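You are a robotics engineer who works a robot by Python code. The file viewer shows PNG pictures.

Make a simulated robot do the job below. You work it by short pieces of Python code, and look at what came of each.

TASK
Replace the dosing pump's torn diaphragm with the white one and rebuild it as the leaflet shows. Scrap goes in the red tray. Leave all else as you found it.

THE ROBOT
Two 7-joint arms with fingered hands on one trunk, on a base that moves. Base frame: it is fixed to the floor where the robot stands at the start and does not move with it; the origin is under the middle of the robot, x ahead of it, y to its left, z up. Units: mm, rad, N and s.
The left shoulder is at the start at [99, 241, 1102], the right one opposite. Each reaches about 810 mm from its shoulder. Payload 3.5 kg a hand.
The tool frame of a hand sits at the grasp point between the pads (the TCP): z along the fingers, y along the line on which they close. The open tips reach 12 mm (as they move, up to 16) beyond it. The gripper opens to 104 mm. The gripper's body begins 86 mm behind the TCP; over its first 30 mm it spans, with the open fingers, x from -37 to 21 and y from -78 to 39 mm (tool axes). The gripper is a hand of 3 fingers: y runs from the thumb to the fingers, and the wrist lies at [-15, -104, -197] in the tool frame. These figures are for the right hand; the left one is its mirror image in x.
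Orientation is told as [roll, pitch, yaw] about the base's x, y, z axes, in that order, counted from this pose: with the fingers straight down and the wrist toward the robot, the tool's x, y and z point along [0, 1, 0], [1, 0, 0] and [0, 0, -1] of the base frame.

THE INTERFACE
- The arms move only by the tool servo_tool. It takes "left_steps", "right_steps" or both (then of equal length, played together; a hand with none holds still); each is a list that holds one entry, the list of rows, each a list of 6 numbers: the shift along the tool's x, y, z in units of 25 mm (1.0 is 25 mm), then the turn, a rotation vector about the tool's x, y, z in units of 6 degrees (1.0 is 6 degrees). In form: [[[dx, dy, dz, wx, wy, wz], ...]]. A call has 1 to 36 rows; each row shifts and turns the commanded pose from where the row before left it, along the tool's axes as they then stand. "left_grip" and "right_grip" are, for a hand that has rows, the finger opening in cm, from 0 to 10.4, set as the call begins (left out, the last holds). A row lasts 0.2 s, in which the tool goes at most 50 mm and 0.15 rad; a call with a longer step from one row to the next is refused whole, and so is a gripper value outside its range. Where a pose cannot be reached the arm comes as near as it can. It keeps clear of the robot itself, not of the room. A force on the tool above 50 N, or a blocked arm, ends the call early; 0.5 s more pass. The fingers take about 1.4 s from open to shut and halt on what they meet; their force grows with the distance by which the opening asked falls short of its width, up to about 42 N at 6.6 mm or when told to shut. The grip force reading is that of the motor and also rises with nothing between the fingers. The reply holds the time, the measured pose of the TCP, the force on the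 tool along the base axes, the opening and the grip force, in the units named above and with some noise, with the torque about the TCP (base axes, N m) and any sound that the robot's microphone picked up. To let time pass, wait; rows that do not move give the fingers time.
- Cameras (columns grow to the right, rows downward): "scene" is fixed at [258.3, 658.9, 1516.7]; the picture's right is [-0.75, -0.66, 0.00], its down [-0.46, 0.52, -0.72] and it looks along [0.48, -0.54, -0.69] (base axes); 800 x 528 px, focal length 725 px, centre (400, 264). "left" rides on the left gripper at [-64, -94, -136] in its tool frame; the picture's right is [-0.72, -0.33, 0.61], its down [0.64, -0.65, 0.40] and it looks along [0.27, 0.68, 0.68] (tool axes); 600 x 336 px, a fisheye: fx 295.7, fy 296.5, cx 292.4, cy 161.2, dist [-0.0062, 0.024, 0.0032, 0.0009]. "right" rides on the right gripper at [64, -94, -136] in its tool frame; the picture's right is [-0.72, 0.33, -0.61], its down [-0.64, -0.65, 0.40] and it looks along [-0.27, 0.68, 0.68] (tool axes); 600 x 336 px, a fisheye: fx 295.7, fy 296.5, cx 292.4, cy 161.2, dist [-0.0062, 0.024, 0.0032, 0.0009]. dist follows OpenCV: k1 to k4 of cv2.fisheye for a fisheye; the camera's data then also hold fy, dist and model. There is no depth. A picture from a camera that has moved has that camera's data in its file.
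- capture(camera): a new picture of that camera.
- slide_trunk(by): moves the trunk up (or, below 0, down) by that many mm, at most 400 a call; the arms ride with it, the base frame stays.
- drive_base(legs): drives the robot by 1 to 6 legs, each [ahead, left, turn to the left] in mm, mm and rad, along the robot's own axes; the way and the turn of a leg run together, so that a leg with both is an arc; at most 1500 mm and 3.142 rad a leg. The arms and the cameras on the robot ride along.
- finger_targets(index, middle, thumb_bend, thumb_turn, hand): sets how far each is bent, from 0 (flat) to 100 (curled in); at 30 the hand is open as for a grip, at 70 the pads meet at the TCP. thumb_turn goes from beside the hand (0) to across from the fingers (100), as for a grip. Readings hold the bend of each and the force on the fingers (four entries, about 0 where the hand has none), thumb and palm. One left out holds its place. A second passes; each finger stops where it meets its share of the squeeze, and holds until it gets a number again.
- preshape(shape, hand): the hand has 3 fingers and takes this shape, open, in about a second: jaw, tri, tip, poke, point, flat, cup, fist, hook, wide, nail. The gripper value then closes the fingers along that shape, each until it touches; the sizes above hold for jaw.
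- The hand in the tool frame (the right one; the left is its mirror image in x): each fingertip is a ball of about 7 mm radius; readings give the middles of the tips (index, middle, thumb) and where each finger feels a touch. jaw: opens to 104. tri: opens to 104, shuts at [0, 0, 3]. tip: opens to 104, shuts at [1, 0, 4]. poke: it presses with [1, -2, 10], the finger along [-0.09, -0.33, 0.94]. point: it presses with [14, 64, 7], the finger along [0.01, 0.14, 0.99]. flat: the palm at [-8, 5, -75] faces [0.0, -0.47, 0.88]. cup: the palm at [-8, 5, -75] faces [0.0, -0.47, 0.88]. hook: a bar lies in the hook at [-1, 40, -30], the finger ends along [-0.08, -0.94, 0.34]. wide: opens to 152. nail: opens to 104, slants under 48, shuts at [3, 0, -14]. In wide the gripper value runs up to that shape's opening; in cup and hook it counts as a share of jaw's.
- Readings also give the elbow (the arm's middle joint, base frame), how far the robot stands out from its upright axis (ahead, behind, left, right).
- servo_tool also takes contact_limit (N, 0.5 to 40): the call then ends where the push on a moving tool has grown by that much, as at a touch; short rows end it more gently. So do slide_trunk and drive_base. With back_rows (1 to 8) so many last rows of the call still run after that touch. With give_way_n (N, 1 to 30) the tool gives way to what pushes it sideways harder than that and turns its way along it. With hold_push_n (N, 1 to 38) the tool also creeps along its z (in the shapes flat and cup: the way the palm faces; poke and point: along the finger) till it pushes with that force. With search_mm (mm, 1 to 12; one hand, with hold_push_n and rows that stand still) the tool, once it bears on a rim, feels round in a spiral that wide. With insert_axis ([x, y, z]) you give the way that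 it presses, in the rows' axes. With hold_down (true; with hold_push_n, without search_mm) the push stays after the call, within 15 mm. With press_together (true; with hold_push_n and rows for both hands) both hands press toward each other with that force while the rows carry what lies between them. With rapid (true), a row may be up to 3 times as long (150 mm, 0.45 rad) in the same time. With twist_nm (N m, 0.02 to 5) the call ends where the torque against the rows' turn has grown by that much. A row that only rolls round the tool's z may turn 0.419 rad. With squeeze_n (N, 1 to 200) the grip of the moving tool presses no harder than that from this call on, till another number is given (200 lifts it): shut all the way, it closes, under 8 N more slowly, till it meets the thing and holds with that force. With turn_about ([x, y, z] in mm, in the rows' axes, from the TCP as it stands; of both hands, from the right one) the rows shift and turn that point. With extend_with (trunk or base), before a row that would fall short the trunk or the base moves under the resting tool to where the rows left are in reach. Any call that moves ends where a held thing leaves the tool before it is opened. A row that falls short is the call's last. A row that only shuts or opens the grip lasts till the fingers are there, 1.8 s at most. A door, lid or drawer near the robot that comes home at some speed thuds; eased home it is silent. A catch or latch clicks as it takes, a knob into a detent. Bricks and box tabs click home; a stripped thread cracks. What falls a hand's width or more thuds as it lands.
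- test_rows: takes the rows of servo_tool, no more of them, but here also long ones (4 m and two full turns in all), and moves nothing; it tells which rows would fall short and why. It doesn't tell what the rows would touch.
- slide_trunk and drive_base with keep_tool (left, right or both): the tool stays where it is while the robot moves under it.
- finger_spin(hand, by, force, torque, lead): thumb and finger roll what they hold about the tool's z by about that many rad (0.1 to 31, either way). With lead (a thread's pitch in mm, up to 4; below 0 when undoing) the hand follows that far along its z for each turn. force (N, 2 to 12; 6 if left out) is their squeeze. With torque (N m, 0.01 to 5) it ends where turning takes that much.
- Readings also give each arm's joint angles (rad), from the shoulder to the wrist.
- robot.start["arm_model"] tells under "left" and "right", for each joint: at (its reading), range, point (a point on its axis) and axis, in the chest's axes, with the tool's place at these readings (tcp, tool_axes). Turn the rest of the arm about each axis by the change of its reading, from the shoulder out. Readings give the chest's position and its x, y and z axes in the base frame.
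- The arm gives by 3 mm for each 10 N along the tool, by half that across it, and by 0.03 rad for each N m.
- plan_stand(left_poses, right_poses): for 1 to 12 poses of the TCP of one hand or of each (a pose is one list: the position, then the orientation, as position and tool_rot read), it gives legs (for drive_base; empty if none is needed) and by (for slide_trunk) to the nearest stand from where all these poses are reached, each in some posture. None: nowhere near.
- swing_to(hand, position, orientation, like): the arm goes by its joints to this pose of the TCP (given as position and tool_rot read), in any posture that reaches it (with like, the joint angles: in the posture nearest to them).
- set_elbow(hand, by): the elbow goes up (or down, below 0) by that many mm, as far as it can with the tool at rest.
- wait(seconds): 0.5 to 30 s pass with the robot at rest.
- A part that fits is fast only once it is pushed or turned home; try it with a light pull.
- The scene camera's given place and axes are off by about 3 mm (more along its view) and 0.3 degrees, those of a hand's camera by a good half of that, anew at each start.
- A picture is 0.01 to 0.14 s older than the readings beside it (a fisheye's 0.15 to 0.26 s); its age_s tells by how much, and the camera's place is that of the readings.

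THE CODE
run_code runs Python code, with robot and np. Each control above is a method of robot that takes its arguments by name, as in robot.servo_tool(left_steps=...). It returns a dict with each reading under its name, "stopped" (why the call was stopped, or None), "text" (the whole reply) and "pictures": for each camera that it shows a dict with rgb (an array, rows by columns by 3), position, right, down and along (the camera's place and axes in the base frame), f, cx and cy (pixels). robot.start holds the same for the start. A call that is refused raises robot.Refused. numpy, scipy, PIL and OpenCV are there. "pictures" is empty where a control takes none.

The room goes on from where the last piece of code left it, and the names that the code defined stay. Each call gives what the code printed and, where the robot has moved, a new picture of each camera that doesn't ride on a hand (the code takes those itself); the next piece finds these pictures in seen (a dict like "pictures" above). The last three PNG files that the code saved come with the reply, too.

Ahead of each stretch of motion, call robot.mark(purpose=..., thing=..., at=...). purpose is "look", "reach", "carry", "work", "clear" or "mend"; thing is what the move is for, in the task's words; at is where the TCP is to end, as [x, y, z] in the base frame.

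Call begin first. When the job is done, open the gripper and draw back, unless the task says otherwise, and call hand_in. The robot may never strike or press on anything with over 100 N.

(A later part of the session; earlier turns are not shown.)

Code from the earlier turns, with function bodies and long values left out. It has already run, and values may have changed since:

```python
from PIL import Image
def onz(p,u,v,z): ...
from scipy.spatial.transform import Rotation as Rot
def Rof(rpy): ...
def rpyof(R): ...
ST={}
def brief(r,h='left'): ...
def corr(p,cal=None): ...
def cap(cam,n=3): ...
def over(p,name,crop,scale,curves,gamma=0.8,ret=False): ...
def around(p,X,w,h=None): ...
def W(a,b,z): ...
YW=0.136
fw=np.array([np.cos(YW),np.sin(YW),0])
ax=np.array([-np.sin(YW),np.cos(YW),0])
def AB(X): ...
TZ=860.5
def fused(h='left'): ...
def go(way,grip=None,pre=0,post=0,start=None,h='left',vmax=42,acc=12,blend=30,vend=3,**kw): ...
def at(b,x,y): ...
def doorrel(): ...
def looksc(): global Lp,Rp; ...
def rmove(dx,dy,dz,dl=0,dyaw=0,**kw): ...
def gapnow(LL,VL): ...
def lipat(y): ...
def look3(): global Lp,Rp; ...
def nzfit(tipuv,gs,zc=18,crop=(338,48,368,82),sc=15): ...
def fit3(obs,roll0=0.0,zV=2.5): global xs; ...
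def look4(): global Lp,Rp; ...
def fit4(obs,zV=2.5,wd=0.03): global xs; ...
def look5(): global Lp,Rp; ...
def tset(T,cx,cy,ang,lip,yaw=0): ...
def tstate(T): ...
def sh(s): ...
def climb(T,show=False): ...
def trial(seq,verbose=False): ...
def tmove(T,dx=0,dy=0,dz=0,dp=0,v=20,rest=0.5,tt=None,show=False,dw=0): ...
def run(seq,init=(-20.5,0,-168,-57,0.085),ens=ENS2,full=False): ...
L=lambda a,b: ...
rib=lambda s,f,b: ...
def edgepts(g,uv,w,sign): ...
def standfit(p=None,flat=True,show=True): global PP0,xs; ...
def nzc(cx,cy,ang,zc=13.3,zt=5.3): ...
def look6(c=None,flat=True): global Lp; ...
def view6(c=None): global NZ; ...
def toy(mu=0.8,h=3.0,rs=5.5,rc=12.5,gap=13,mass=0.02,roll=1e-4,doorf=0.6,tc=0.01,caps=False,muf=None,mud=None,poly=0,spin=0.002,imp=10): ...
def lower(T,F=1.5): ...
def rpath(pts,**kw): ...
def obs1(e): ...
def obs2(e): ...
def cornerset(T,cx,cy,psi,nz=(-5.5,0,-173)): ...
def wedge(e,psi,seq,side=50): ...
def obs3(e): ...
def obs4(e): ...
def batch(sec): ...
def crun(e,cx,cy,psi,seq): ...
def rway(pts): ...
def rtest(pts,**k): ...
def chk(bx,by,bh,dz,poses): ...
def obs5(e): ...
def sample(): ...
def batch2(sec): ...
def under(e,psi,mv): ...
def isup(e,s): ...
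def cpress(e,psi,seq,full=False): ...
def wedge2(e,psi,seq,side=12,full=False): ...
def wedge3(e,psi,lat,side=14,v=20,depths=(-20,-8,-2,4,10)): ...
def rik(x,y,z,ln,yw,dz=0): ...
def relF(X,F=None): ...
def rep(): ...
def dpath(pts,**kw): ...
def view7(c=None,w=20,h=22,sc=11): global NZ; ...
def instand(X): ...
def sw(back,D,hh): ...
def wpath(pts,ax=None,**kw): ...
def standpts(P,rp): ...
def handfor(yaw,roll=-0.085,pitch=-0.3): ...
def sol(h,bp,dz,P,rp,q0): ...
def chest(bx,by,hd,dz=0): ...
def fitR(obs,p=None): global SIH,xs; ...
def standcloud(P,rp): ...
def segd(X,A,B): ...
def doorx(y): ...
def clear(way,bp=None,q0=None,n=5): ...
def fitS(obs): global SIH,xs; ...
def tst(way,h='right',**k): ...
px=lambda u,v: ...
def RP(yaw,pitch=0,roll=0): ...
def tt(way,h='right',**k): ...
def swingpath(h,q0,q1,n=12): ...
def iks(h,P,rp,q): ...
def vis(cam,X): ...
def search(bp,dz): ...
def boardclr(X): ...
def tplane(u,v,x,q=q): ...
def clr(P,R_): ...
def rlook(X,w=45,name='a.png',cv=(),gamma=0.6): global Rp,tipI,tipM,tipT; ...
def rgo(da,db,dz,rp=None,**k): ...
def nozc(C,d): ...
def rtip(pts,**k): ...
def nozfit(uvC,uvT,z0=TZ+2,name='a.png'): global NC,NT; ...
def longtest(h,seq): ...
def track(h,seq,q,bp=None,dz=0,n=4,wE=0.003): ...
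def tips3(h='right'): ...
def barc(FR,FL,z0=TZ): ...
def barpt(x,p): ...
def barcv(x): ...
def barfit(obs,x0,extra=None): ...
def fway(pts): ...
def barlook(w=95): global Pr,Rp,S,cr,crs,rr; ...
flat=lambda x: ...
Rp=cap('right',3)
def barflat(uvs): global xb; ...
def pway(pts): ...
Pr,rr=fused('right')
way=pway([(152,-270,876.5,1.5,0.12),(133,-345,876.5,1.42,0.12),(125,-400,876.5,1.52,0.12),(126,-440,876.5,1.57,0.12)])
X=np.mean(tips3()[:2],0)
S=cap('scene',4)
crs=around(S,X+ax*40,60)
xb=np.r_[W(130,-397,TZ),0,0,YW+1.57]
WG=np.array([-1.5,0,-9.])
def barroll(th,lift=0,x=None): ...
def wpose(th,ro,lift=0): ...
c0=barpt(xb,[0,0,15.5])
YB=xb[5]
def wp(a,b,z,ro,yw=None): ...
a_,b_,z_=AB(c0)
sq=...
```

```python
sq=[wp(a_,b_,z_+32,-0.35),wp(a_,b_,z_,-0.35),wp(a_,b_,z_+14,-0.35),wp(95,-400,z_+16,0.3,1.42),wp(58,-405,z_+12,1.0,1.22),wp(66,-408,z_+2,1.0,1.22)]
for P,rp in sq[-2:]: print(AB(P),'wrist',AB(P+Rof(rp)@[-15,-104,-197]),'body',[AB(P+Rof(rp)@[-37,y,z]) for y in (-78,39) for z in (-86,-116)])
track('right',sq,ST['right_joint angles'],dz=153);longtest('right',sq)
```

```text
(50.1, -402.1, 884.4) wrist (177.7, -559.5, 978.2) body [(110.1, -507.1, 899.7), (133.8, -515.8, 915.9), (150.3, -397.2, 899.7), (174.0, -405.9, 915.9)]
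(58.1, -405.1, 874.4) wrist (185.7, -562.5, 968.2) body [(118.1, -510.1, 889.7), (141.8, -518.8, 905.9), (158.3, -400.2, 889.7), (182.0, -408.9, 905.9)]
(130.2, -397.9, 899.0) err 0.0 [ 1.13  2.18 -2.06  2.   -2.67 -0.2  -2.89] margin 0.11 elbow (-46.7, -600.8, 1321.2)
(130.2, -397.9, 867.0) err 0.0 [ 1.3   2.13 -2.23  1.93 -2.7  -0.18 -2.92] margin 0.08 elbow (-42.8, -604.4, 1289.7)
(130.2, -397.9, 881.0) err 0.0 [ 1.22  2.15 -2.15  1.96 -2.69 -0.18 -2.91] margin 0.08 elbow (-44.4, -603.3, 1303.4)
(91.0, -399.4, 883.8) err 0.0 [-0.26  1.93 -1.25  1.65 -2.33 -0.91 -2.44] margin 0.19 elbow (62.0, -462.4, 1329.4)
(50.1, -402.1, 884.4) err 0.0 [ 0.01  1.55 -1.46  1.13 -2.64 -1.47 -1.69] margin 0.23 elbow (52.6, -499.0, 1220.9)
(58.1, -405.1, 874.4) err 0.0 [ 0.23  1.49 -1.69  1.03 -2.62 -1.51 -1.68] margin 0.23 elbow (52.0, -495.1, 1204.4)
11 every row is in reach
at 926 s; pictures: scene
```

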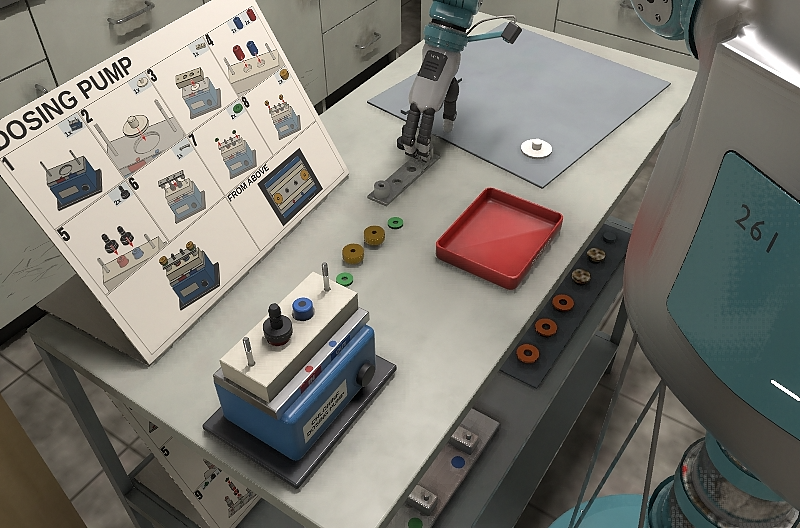

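```python
Pr,rr=fused('right')
way=[(Pr+[0,0,30]+ax*10,rr),(sq[0][0]+[0,0,6],sq[0][1]),(sq[1][0]+[0,0,8],sq[1][1])]
r=go(way,grip=15.2,h='right',start=(Pr,rr),vmax=18,acc=5,vend=1.5,blend=[14,14],post=3)
print([AB(x) for x in tips3()]);Pr,rr=fused('right');print('TCP',AB(Pr),'goal',AB(sq[1][0]))
Rp=cap('right',4);S=cap('scene',4);cv=barcv(xb)+[np.array(tips3())];over(Rp,'a.png',(100,60,420,336),3.2,cv);over(S,'b.png',around(S,c0+[0,0,20],70),6,cv)
```

```text
t 929.1 stop: None | P [842.8, 5.3, 875.8] rot [-0.356, -0.001, 1.688] F [0.0, 0.0, 0.2] T [-0.01, 0.0, -0.02] gap 151.8 gf 0.0 
    tips [[6.3, 82.6, -14.7], [-11.2, 83.2, -13.4], [0.5, -84.0, -15.7]] ff [0.0, 0.1, 0.1, 0.0, 0.0, 0.0]
    > left_mean force: [-0.44, 0.02, -0.21]
    > right_mean force: [0.1, -0.02, -0.19]
    > right joints allow a turn about the tool's z of: [0.524, -0.698]
    > stops so far: 1
    rows 14 camP [843.    5.7 875.6] [-0.3528, 0.001, 1.6885] q [1.234, 2.136, -2.18, 1.958, -2.574, -0.182, -3.03] elbow [701.7, -219.3, 1300.3]
[(120.9, -316.1, 887.3), (137.7, -316.0, 892.1), (121.5, -482.8, 890.3)]
TCP (129.7, -399.0, 875.7) goal (130.2, -397.9, 867.0)
at 929 s; pictures: scene, a.png, b.png
```

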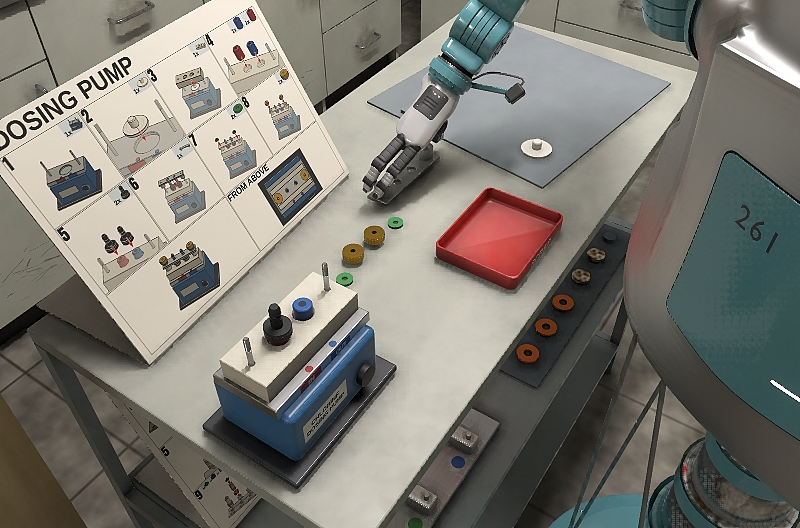

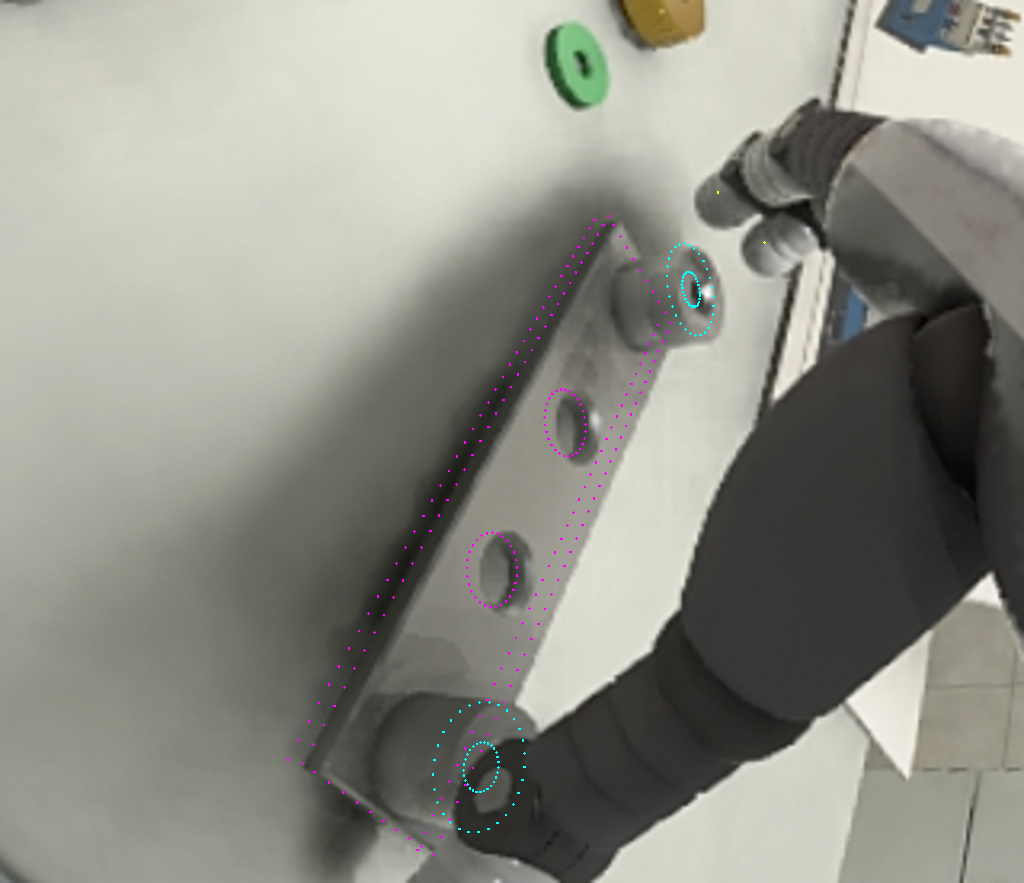

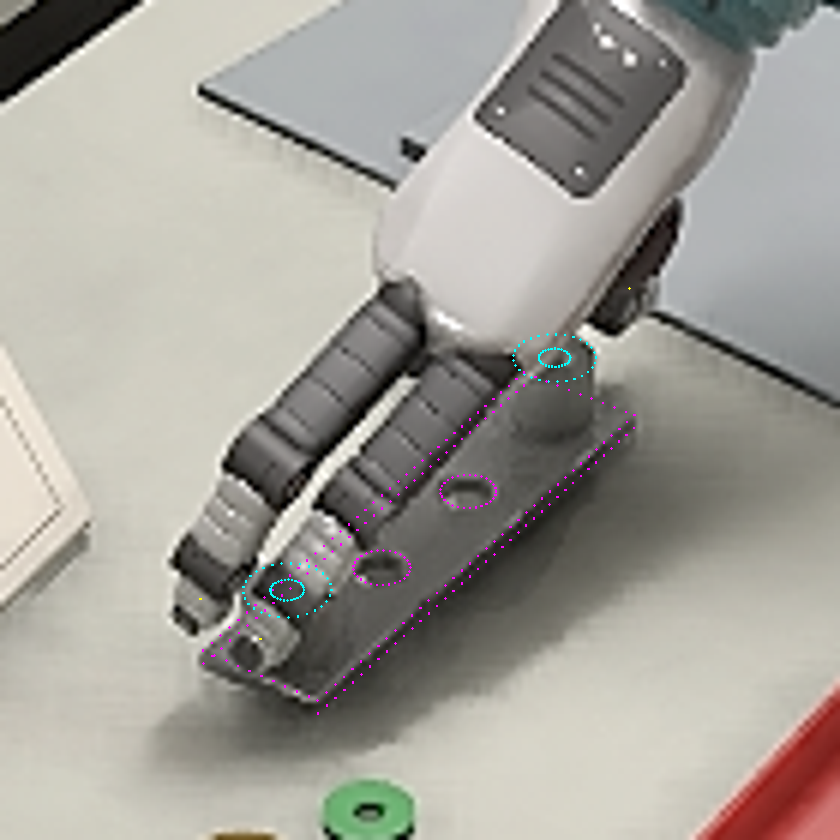

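```python
Pn=Pr+fw*1.5+ax*1+[0,0,-8.5];rn=RP(rr[2]+0.017,0,-0.35)
r=go([(Pn,rn)],h='right',start=(Pr,rr),vmax=4,acc=3,vend=1.5,post=1);print([AB(x) for x in tips3()])
r=brief(robot.servo_tool(right_steps=[[[0]*6]],right_grip=12.4,squeeze_n=6),'right');print([AB(x) for x in tips3()])
```

```text
t 930.1 stop: None | P [844.8, 6.5, 868.4] rot [-0.348, 0.005, 1.702] F [0.4, -0.5, 1.1] T [-0.02, 0.01, 0.03] gap 151.8 gf 0.0 
    tips [[6.3, 82.6, -14.7], [-11.2, 83.2, -13.4], [0.5, -84.0, -15.7]] ff [0.0, 0.0, 0.0, 0.0, 0.7, 0.0]
    > right_touch: [-, -, [-0.2, -65.3, -18.9]]
    > right joints allow a turn about the tool's z of: [0.524, -0.524]
    > stops so far: 1
    rows 3 camP [843.6   7.2 865.5] [-0.3472, 0.0057, 1.703] q [1.25, 2.105, -2.206, 1.923, -2.581, -0.195, -3.026] elbow [710.0, -214.6, 1296.3]
[(121.3, -315.1, 878.2), (138.2, -314.6, 882.9), (124.3, -481.7, 882.0)]
t 931.3 stop: None | P [844.5, 5.7, 867.2] rot [-0.347, 0.006, 1.702] F [-0.6, -1.7, 2.9] T [-0.03, 0.03, -0.04] gap 142.4 gf 5.5 
    tips [[5.0, 75.2, -9.6], [-10.9, 75.0, -6.3], [0.3, -78.4, -11.3]] ff [1.8, 0.3, 0.0, 0.0, 3.6, 0.0]
    > left_mean force: [0.06, 0.1, -0.27]
    > right_mean force: [-0.58, -0.38, 1.63]
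    > right_touch: [[4.7, 69.0, -13.6], [-7.6, 68.3, -8.0], [-1.5, -65.4, -16.9]]
    > right joints allow a turn about the tool's z of: [0.524, -0.524]
    > stops so far: 1
[(123.7, -323.6, 874.0), (139.8, -324.0, 876.3), (125.7, -477.2, 878.4)]
at 931 s; pictures: scene
```

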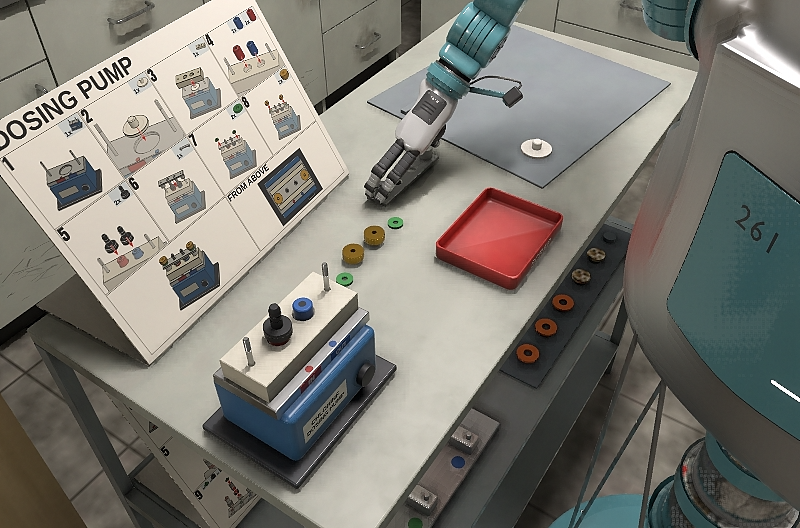

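```python
Pr,rr=fused('right');FC=np.array([-1.8,-0.7,3.8])
def fp(a,b,z,ro,yw): rp=RP(YW+yw,0,ro);return (W(a,b,z)-Rof(rp)@FC,rp)
r=go([(Pr+[0,0,26],rr)],grip=15.2,h='right',start=(Pr,rr),vmax=14,acc=6,vend=4,pre=1)
Pr,rr=fused('right')
way=[fp(127,-456,908,-0.28,1.42)]
r=go(way,grip=4.0,h='right',start=(Pr,rr),vmax=10,acc=4,vend=1.5,post=2)
Rp=cap('right',4);S=cap('scene',4);cv=barcv(xb)+[np.array(tips3())];print([AB(x) for x in tips3()])
cr=around(Rp,barpt(xb,[-20,0,10]),75);print(cr);over(Rp,'a.png',cr,6,cv);over(S,'b.png',around(S,c0+[0,0,20],60),7,cv)
```

```text
t 933.6 stop: None | P [844.5, 7.3, 894.6] rot [-0.347, 0.005, 1.702] F [-0.4, -0.2, 0.0] T [0.01, -0.02, 0.0] gap 152.0 gf 0.1 
    tips [[6.4, 82.4, -15.1], [-10.4, 83.1, -12.5], [-0.1, -83.4, -15.0]] ff [0.0, 0.1, 0.0, 0.0, 0.1, 0.0]
    > right joints allow a turn about the tool's z of: [0.698, -0.698]
    > stops so far: 1
    rows 4 camP [844.9   6.1 892.2] [-0.3466, 0.0067, 1.7019] q [1.112, 2.147, -2.072, 1.984, -2.588, -0.206, -2.976] elbow [702.2, -215.9, 1319.4]
t 936.2 stop: None | P [846.4, -48.8, 910.9] rot [-0.28, -0.003, 1.565] F [0.7, 0.1, -0.5] T [-0.01, 0.01, 0.03] gap 40.1 gf 0.1 
    tips [[6.1, 24.4, 4.2], [-11.1, 25.4, 3.8], [0.8, -29.4, 3.0]] ff [0.0, 0.0, 0.1, 0.0, 0.0, 0.1]
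    > left_mean force: [-0.16, 0.01, 0.06]
    > right_mean force: [0.08, 0.29, -0.02]
    > right joints allow a turn about the tool's z of: [0.524, -0.698]
    > stops so far: 1
    rows 9 camP [844.3 -50.9 909.8] [-0.2794, -0.0013, 1.5661] q [0.995, 2.239, -2.072, 1.943, -2.555, -0.349, -2.883] elbow [688.6, -218.3, 1347.7]
[(123.1, -429.3, 904.7), (139.5, -430.8, 909.8), (119.8, -483.2, 907.2)]
(182, 107, 332, 257)
at 936 s; pictures: scene, a.png, b.png
```

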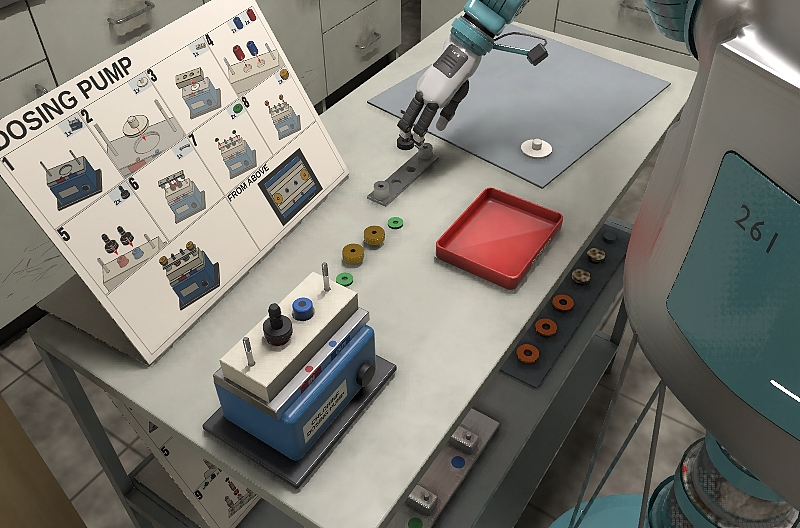

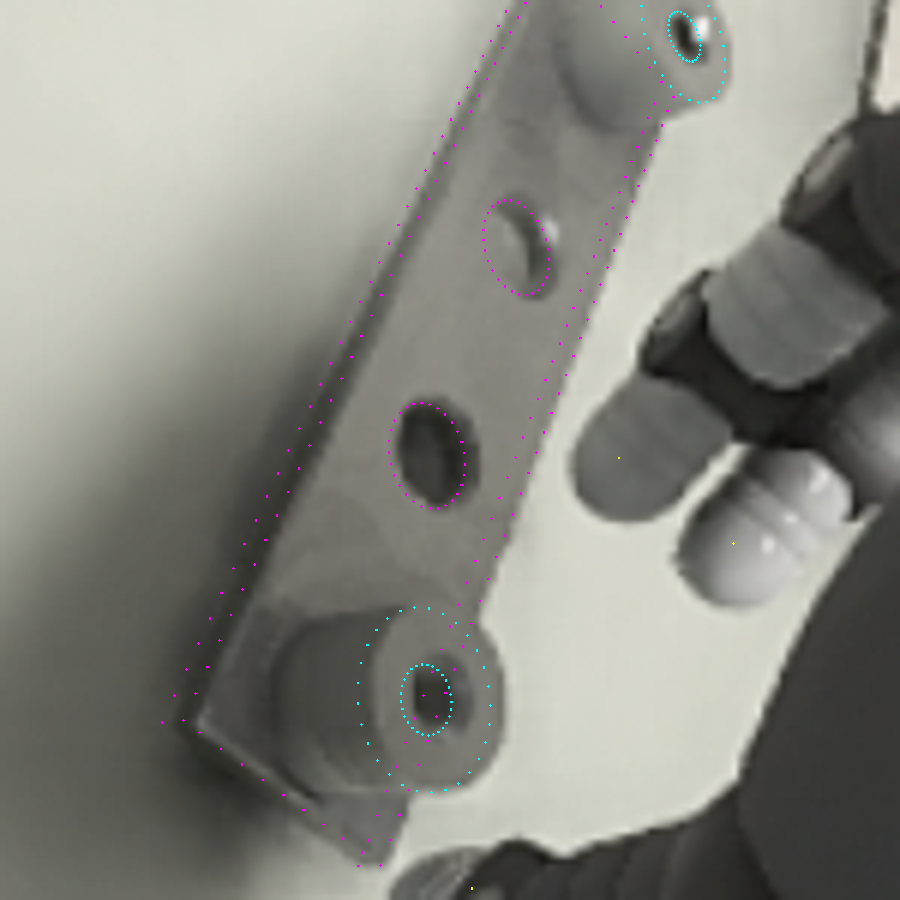

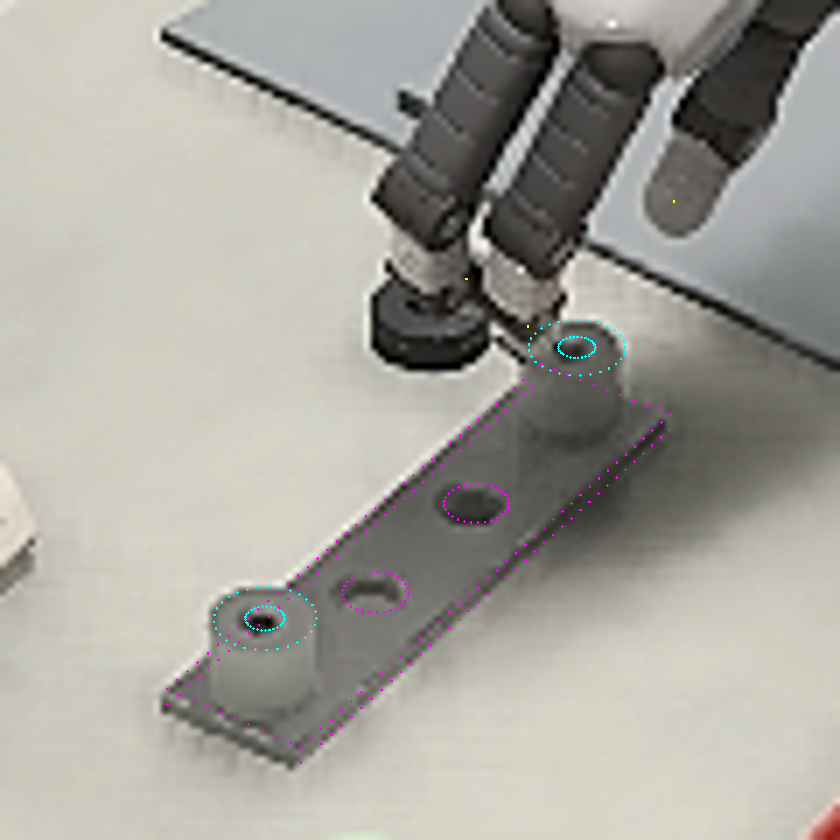

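```python
Pr,rr=fused('right')
r=go([fp(127.4,-456,877.2,-0.28,1.42)],h='right',start=(Pr,rr),vmax=8,acc=4,vend=1.5,post=1);print([AB(x) for x in tips3()])
r=brief(robot.servo_tool(right_steps=[[[0]*6]],right_grip=1.7,squeeze_n=22),'right');print([AB(x) for x in tips3()])
```

```text
t 937.8 stop: None | P [847.1, -49.8, 881.7] rot [-0.28, -0.003, 1.565] F [-0.4, 0.5, -0.2] T [0.0, 0.04, 0.0] gap 39.3 gf 0.1 
    tips [[6.4, 27.8, 4.1], [-11.2, 26.8, 4.1], [0.2, -28.6, 2.9]] ff [0.1, 0.1, 0.0, 0.0, 0.0, 0.0]
    > right joints allow a turn about the tool's z of: [0.524, -0.698]
    > stops so far: 1
    rows 6 camP [845.7 -49.8 879.2] [-0.2781, -0.0016, 1.5683] q [1.122, 2.182, -2.192, 1.878, -2.536, -0.332, -2.943] elbow [693.5, -221.0, 1320.2]
[(124.3, -426.0, 874.8), (140.9, -429.5, 879.7), (121.6, -482.6, 877.6)]
t 939.4 stop: None | P [847.3, -49.6, 881.7] rot [-0.28, -0.003, 1.565] F [-0.1, 1.4, 0.0] T [-0.01, 0.03, -0.01] gap 18.3 gf 9.6 
    tips [[6.2, 14.4, 4.5], [-11.0, 15.0, 2.7], [1.0, -14.4, 3.2]] ff [5.3, 2.8, 0.0, 0.0, 7.6, 0.1]
    > left_mean force: [-0.03, -0.27, -0.24]
    > right_mean force: [-0.13, 0.14, 0.07]
    > right_touch: [[4.0, 9.8, 4.4], [-9.4, 10.1, 2.3], [-1.2, -9.3, 2.0]]
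    > right joints allow a turn about the tool's z of: [0.524, -0.698]
    > stops so far: 1
[(122.8, -439.1, 874.4), (138.8, -440.9, 880.9), (123.2, -468.2, 877.1)]
at 939 s; pictures: scene
```

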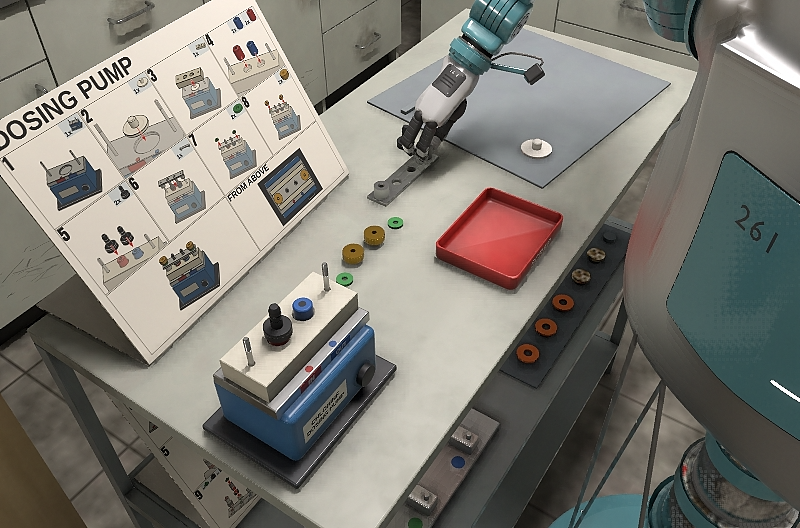

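```python
Pr,rr=fused('right');piv=barpt(xb,[58,0,0]);Rh=Rof(rr)
def about(P,Rm,c,axis,ang,dz=0):
    Q=Rot.from_rotvec(np.array(axis)*ang).as_matrix();return (c+Q@(P-c)+[0,0,dz],rpyof(Q@Rm))
way=[about(Pr,Rh,piv,[0,0,1],-0.63*k/4,0.8) for k in range(1,5)]
r=go(way,h='right',start=(Pr,rr),vmax=14,acc=4,vend=2,blend=10,post=2)
xb=np.r_[about(xb[:3],Rh,piv,[0,0,1],-0.63)[0],0,0,xb[5]-0.63]
def both(x,w=85,ws=60):
    global Rp,S,cr,crs
    Rp=cap('right',4);S=cap('scene',4);cv=barcv(x)+[np.array(tips3())];print([AB(t) for t in tips3()])
    cr=around(Rp,barpt(x,[-15,0,10]),w);crs=around(S,x[:3]+[0,0,10],ws);print(cr,450/w,crs,7);over(Rp,'a.png',cr,450/w,cv);over(S,'b.png',crs,7,cv)
both(xb,90)
```

```text
Traceback (most recent call last):
  File "code340", line 5, in <module>
    r=go(way,h='right',start=(Pr,rr),vmax=14,acc=4,vend=2,blend=10,post=2)
  File "code69", line 16, in go
    assert t.startswith('every row'),'nothing moved: '+t
           ~~~~~~~~~~~~^^^^^^^^^^^^^
AssertionError: nothing moved: right hand would fall short: row 14, 16 (row 14: joint 2, 5 at its end (1 is at the shoulder); short by 6.0 mm and 0.052 rad; another posture of the arm reaches the last pose; with extend_with the robot looks for a place from which the rows are in reach)
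at 939 s; pictures: scene
```

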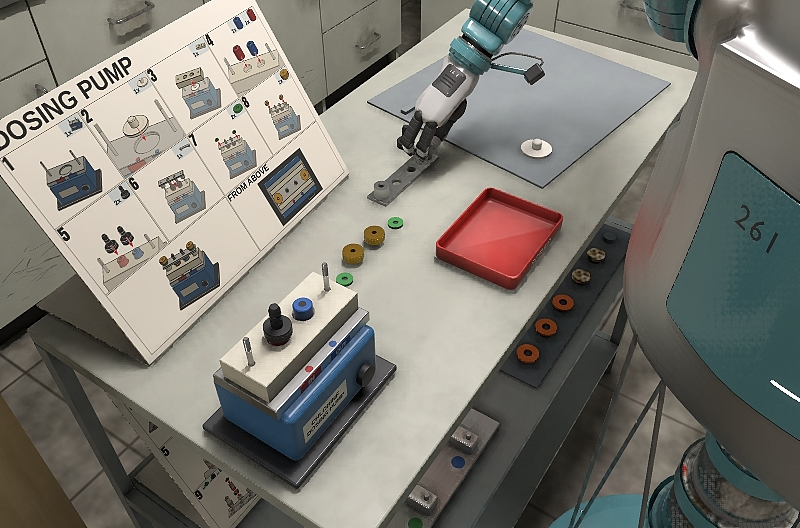

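```python
Pr,rr=fused('right');P_g,R_g=Pr.copy(),Rof(rr);xb0=xb.copy();piv=barpt(xb0,[70,-17,0]);ub=Rot.from_euler('z',xb0[5]).apply([1,0,0])
def rolled(psi,th,dz=0):
    Q=(Rot.from_euler('z',psi)*Rot.from_rotvec(ub*th)).as_matrix();return (piv+Q@(P_g-piv)+[0,0,dz],rpyof(Q@R_g))
def xrolled(psi,th):
    Q=Rot.from_euler('z',psi)*Rot.from_rotvec(ub*th);return np.r_[piv+Q.apply(xb0[:3]-piv),(Q*Rot.from_euler('xyz',xb0[3:])).as_euler('xyz')]
print('foot',[AB(barpt(xrolled(*p),[-58,0,15])) for p in [(0,0),(-0.2,0.15),(-0.4,0.4),(-0.6,0.65),(-0.6,1.3)]])
way=[rolled(-0.2,0.15,1),rolled(-0.4,0.4,1.5),rolled(-0.6,0.65,1.5)]
longtest('right',way+[rolled(-0.6,1.0,1),rolled(-0.6,1.35,0.5)])
P,rp=rolled(-0.6,1.35);print(rp,'body',[AB(P+Rof(rp)@[-37,y,z]) for y in (-78,39) for z in (-86,-116)],AB(P+Rof(rp)@[-15,-104,-197]))
```

```text
foot [(127.2, -455.9, 875.5), (104.6, -449.9, 877.8), (85.6, -441.0, 880.9), (68.8, -429.7, 882.7), (80.5, -438.0, 880.9)]
9 every row is in reach
[1.07 0.12 1.06] body [(113.6, -557.0, 901.6), (135.6, -571.6, 915.9), (184.2, -464.7, 887.4), (206.1, -479.3, 901.7)] (172.2, -623.1, 976.9)
at 939 s; pictures: scene
```

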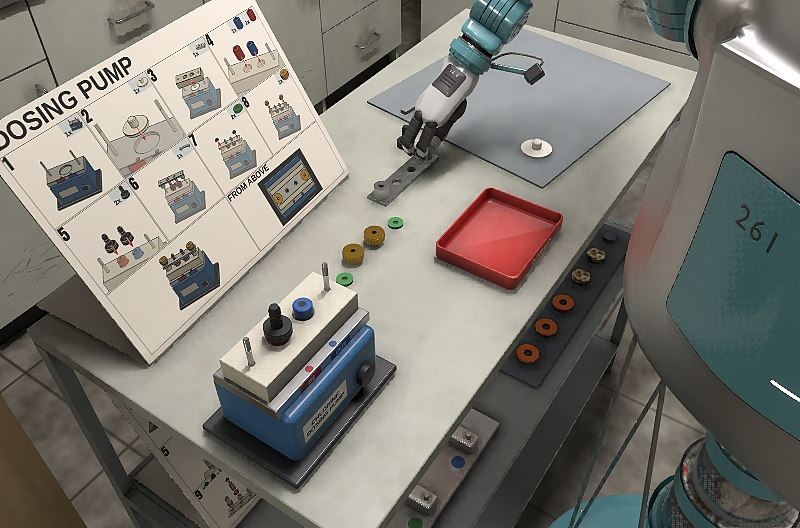

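```python
for psi in (-0.75,-0.85,-0.95):
    P,rp=rolled(psi,1.35);print(psi,'nozzle top in tool',(Rof(rp).T@(W(174,-470.5,896)-P)).round(0),'diaph knob',(Rof(rp).T@(W(-5,-563,882)-P)).round(0),'foot',AB(barpt(xrolled(psi,0.65),[-58,0,15])))
PS_=-0.88
way=[rolled(-0.25,0.15,1),rolled(-0.5,0.38,1.5),rolled(-0.7,0.55,1.5),rolled(PS_,0.7,1.5)]
longtest('right',way+[rolled(PS_,1.0,1),rolled(PS_,1.35,0.5)])
```

```text
-0.75 nozzle top in tool [-33.  44. -98.] diaph knob [ -38. -146.  -29.] foot (54.5, -416.8, 882.7)
-0.85 nozzle top in tool [ -35.   57. -105.] diaph knob [ -50. -138.  -53.] foot (46.2, -407.1, 882.7)
-0.95 nozzle top in tool [ -37.   70. -111.] diaph knob [ -61. -128.  -77.] foot (38.8, -396.7, 882.7)
8 every row is in reach
at 939 s; pictures: scene
```

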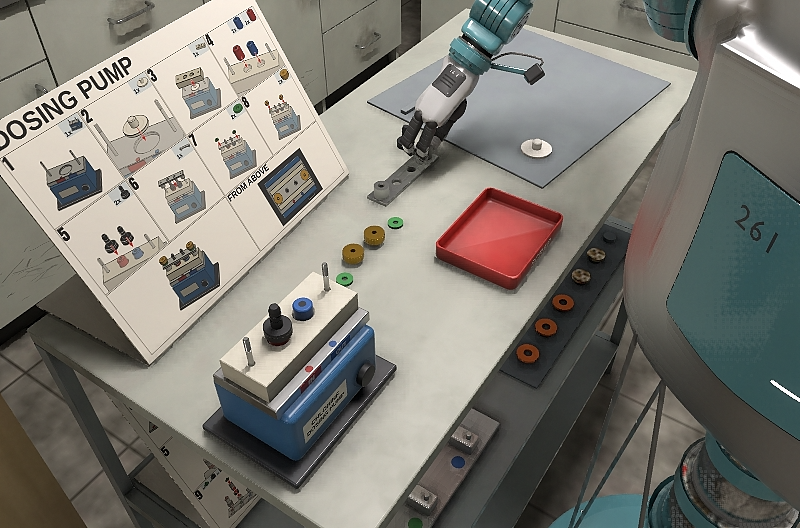

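```python
r=go(way,h='right',start=(Pr,rr),vmax=18,acc=4,vend=2,blend=15,post=2)
def both(x,w=85,ws=60):
    global Rp,S,cr,crs
    Rp=cap('right',4);S=cap('scene',4);cv=barcv(x)+[np.array(tips3())];print([AB(t) for t in tips3()])
    cr=around(Rp,barpt(x,[-15,0,10]),w);crs=around(S,x[:3]+[0,0,10],ws);print(cr,450/w,crs,7);over(Rp,'a.png',cr,450/w,cv);over(S,'b.png',crs,7,cv)
both(xrolled(PS_,0.7),90)
```

```text
t 941.6 stop: stopped in row 9 (right hand): the held thing left the tool; the commanded pose is now the measured one | P [817.6, -46.3, 885.5] rot [-0.123, 0.021, 1.316] F [-0.2, 0.9, -0.7] T [-0.01, 0.02, 0.0] gap 16.8 gf 0.0 
    tips [[6.2, 15.2, 4.7], [-10.9, 16.1, 3.3], [0.1, -17.2, 2.9]] ff [0.1, 0.4, 0.0, 0.0, 0.1, 0.0]
    > right_touch: [-, [-14.9, 9.8, 4.1], -]
    > right joints allow a turn about the tool's z of: [0.349, -1.222]
    > stops so far: 1
    > stopped in row 9 (right hand): the held thing left the tool; the commanded pose is now the measured one
    rows 25 camP [817.1 -46.5 884.4] [-0.1241, 0.0185, 1.3159] q [1.093, 2.225, -2.161, 2.007, -2.395, -0.183, -2.808] elbow [684.5, -228.3, 1335.4]
[(97.6, -430.6, 879.2), (113.5, -436.2, 882.7), (90.4, -462.7, 882.4)]
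(171, 20, 351, 200) 5.0 (356, 128, 476, 248) 7
at 942 s; pictures: scene, a.png, b.png
```

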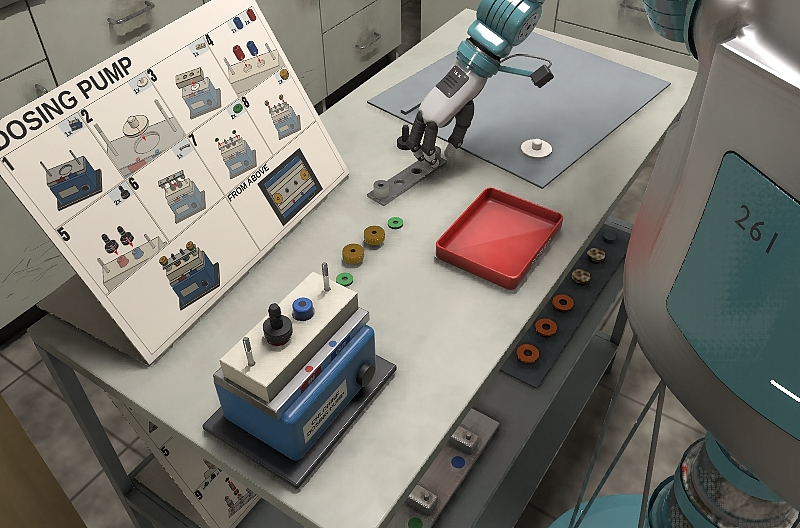

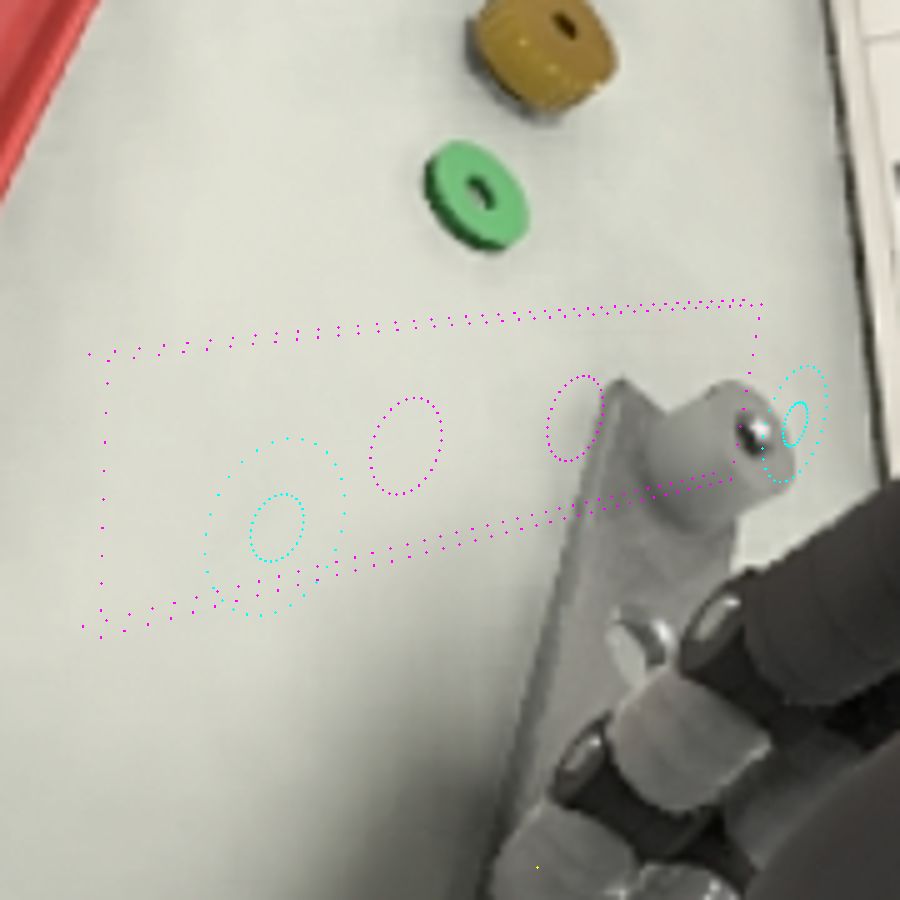

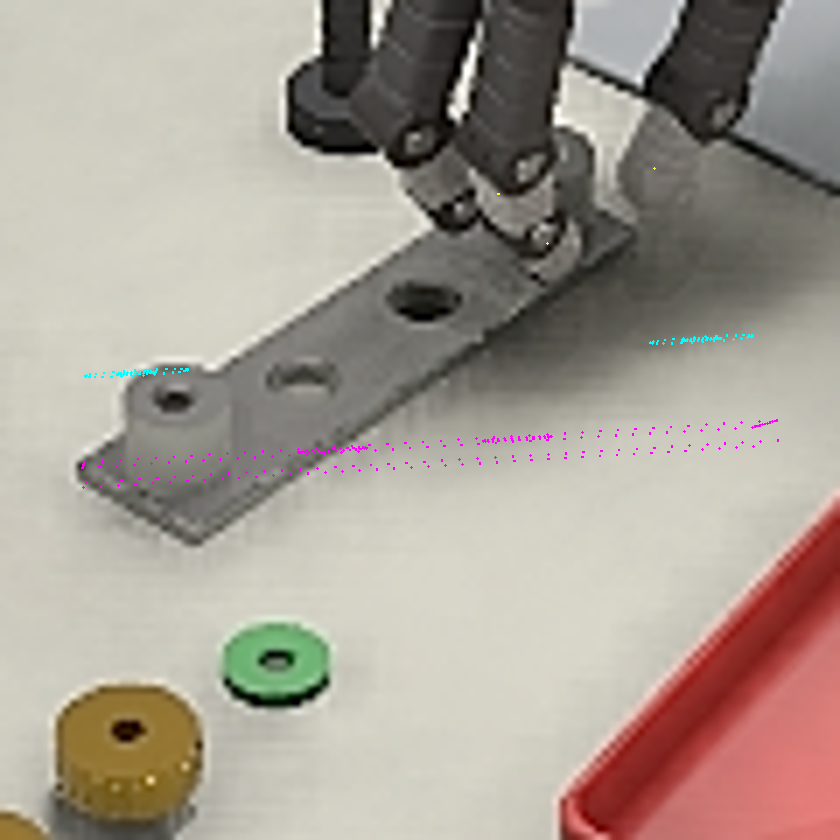

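```python
xb=np.r_[W(120,-397,TZ),0,0,YW+1.4]
barflat([(S,[58,0,22],(356+173/7,128+400/7)),(S,[19,0,4],(356+301/7,128+377/7)),(S,[-19,0,4],(356+423/7,128+299/7)),(S,[70,17,4],(356+197/7,128+535/7)),(S,[70,-17,4],(356+78/7,128+468/7)),(S,[-70,17,4],(356+637/7,128+232/7)),(Rp,[58,0,22],(171+755/5,20+433/5))])
print('bores',AB(barpt(xb,[-58,0,22])),AB(barpt(xb,[58,0,22])))
S=cap('scene',8);over(S,'a.png',(520,165,570,195),20,[],gamma=0.9)
q=corr(S);print([AB(onz(q,*uv,TZ+2)) for uv in [(367.5,102.5),(542,186),(670,83),(505,23)]])
Image.fromarray(Rp['rgb']).resize((1200,672),Image.LANCZOS).save('r.png')
```

```text
centre (122.2, -396.5, 860.5) roll -0.00 pitch 0.00 yaw(rel) 1.42 res [ 0.1  0.2  0.3  1.  -0.1  0.6 -0.1 -0.4 -0.2 -0.6 -0.3 -0.4 -0.1  0.2  0.1 -0.   0. ]
corners [(128.3, -468.3, 860.5), (94.7, -463.1, 860.5), (149.8, -329.9, 860.5), (116.2, -324.7, 860.5)]
bores (113.4, -453.8, 882.5) (131.1, -339.2, 882.5)
[(294.5, -536.7, 862.5), (-54.9, -485.9, 862.5), (-116.1, -874.0, 862.5), (235.5, -927.4, 862.5)]
at 942 s; pictures: a.png, r.png
```

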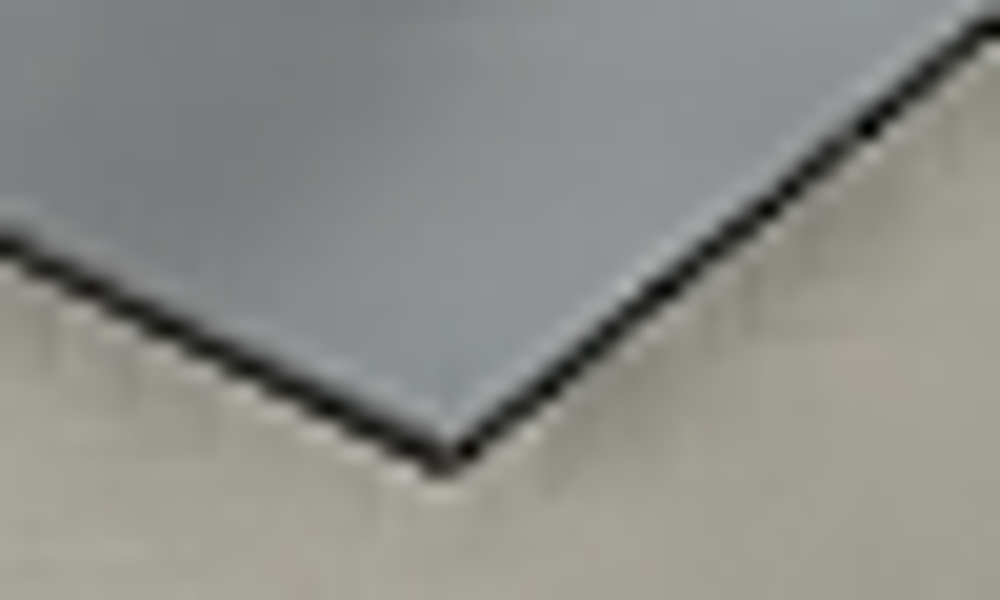

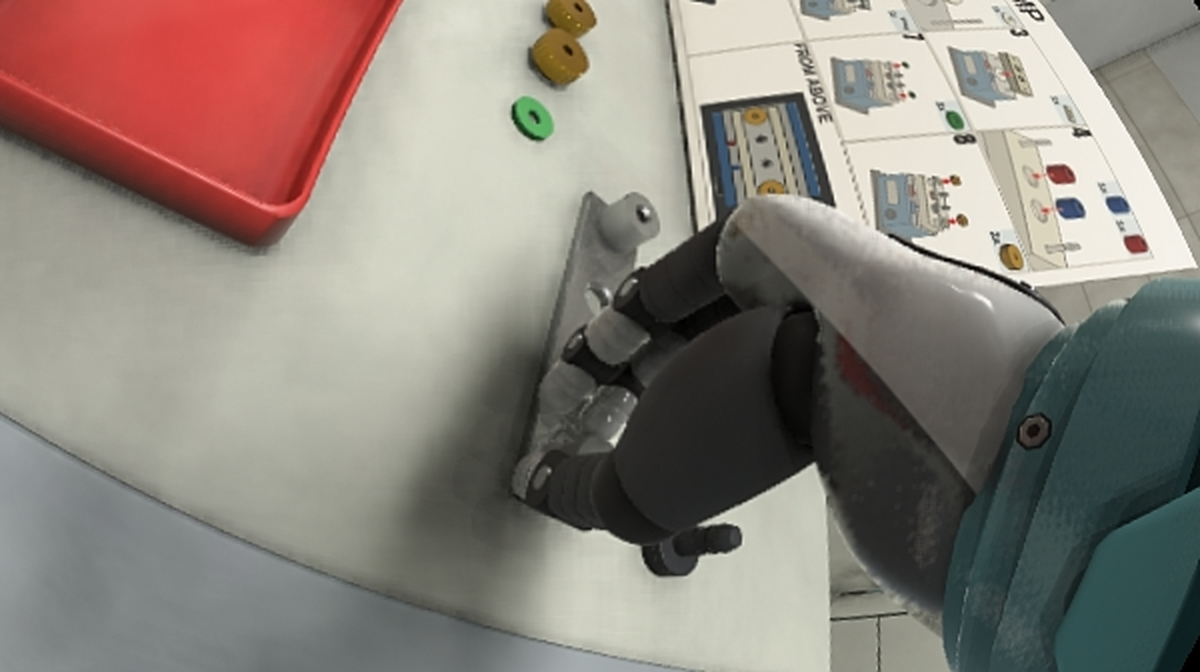

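```python
Pr,rr=fused('right');VM=np.array([3,0,3.5])
def vp(a,b,z,ro,yw): rp=RP(YW+yw,0,ro);return (W(a,b,z)-Rof(rp)@VM,rp)
way=[(Pr+[0,0,20]+ax*3,rr),vp(131.5,-449.5,899,0.15,1.53),vp(131.5,-449.5,877,0.15,1.53)]
w2=[vp(90,-459.5,876.5,0.2,1.53),vp(42,-471,876.5,0.3,1.5)]
longtest('right',way+w2)
r=go(way,grip=0.7,h='right',start=(Pr,rr),vmax=14,acc=4,vend=1.5,blend=10,post=1);both(xb,80)
```

```text
6 every row is in reach
t 945.2 stop: None | P [855.8, -43.5, 880.7] rot [0.151, 0.0, 1.677] F [0.3, -0.8, 0.0] T [0.03, 0.02, -0.02] gap 5.9 gf 0.0 
    tips [[5.9, 10.4, 3.8], [-11.1, 10.7, 3.9], [-0.2, -11.2, 2.8]] ff [0.0, 0.0, 0.0, 0.1, 0.0, 0.0]
    > right joints allow a turn about the tool's z of: [0.873, -1.047]
    > stops so far: 1
    rows 17 camP [855.  -43.8 879.1] [0.1522, 0.0019, 1.6775] q [0.269, 1.869, -1.646, 1.45, -2.628, -0.916, -2.402] elbow [769.1, -115.2, 1316.2]
[(129.0, -438.8, 877.0), (145.8, -439.1, 874.4), (134.3, -460.6, 877.1)]
(194, 85, 354, 245) 5.625 (347, 113, 467, 233) 7
at 945 s; pictures: scene, a.png, b.png
```

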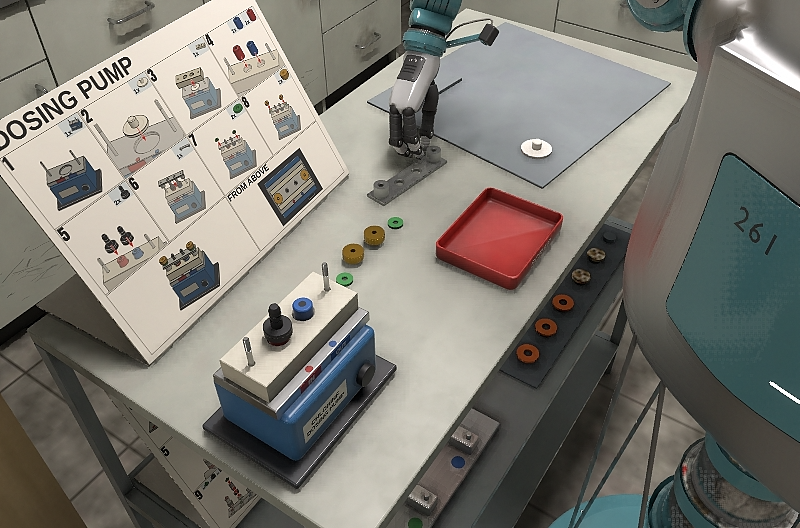

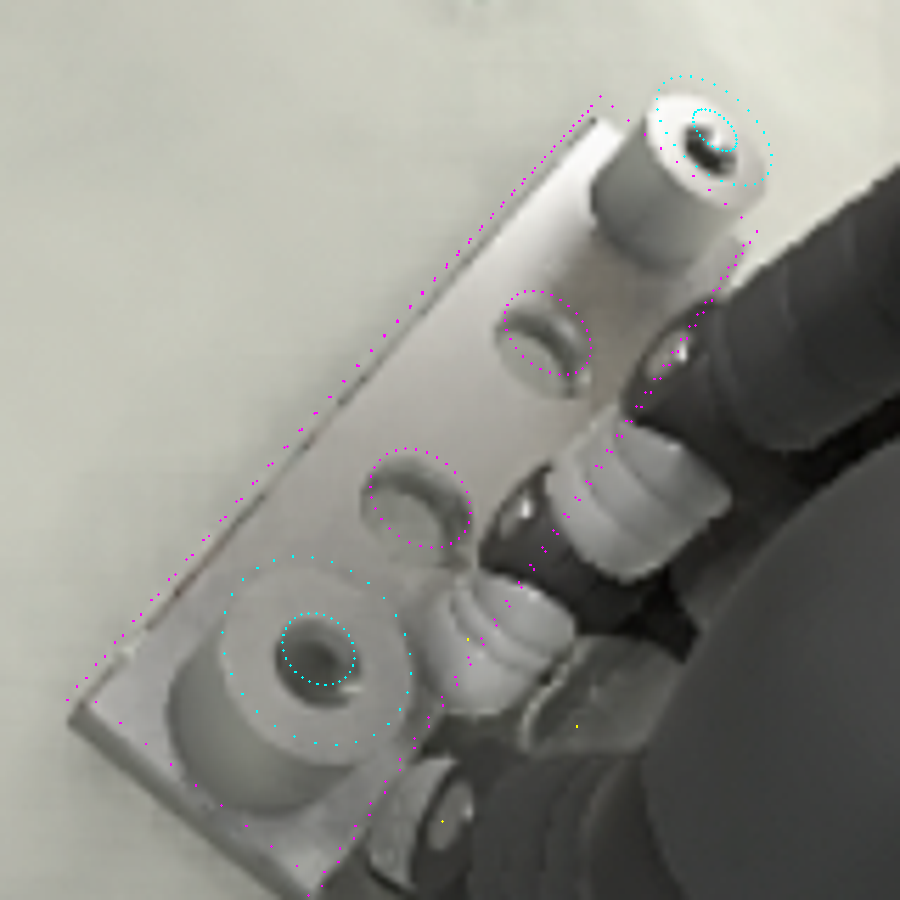

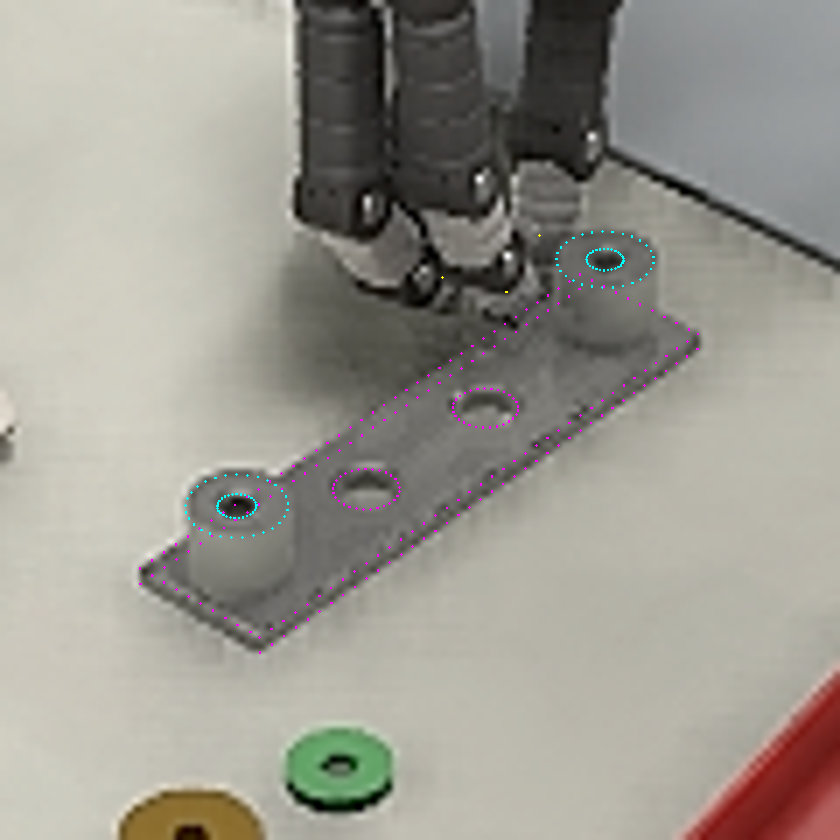

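```python
Pr,rr=fused('right')
w2=[vp(90,-459.5,876.5,0.2,1.53),vp(39,-470.5,876.5,0.3,1.52)]
r=go(w2,h='right',start=(Pr,rr),vmax=11,acc=4,vend=1.5,blend=10,post=2)
xg=np.r_[W(68,-432,TZ),0,0,YW+0.8];both(xg,90)
```

```text
t 948.1 stop: None | P [768.5, -78.4, 880.1] rot [0.293, -0.006, 1.662] F [1.4, -0.4, 3.1] T [0.03, -0.06, -0.05] gap 6.0 gf 0.1 
    tips [[5.9, 10.4, 3.8], [-11.2, 9.2, 3.0], [-0.2, -11.2, 2.8]] ff [1.3, 3.7, 0.0, 0.0, 0.1, 0.1]
    > left_mean force: [0.26, -0.01, -0.14]
    > right_mean force: [2.04, 0.62, 3.26]
    > right_touch: [[10.6, 7.6, 6.4], [-9.9, 7.7, 10.5], -]
    > right joints allow a turn about the tool's z of: [1.047, -0.873]
    > stops so far: 1
    rows 12 camP [767.1 -77.4 877.2] [0.2954, -0.0037, 1.6633] q [0.253, 1.902, -1.81, 1.649, -2.545, -0.944, -2.545] elbow [769.5, -120.4, 1325.0]
[(37.2, -460.0, 876.8), (53.7, -462.0, 872.6), (42.2, -481.9, 875.9)]
(217, 107, 397, 287) 5.0 (391, 113, 511, 233) 7
at 948 s; pictures: scene, a.png, b.png
```

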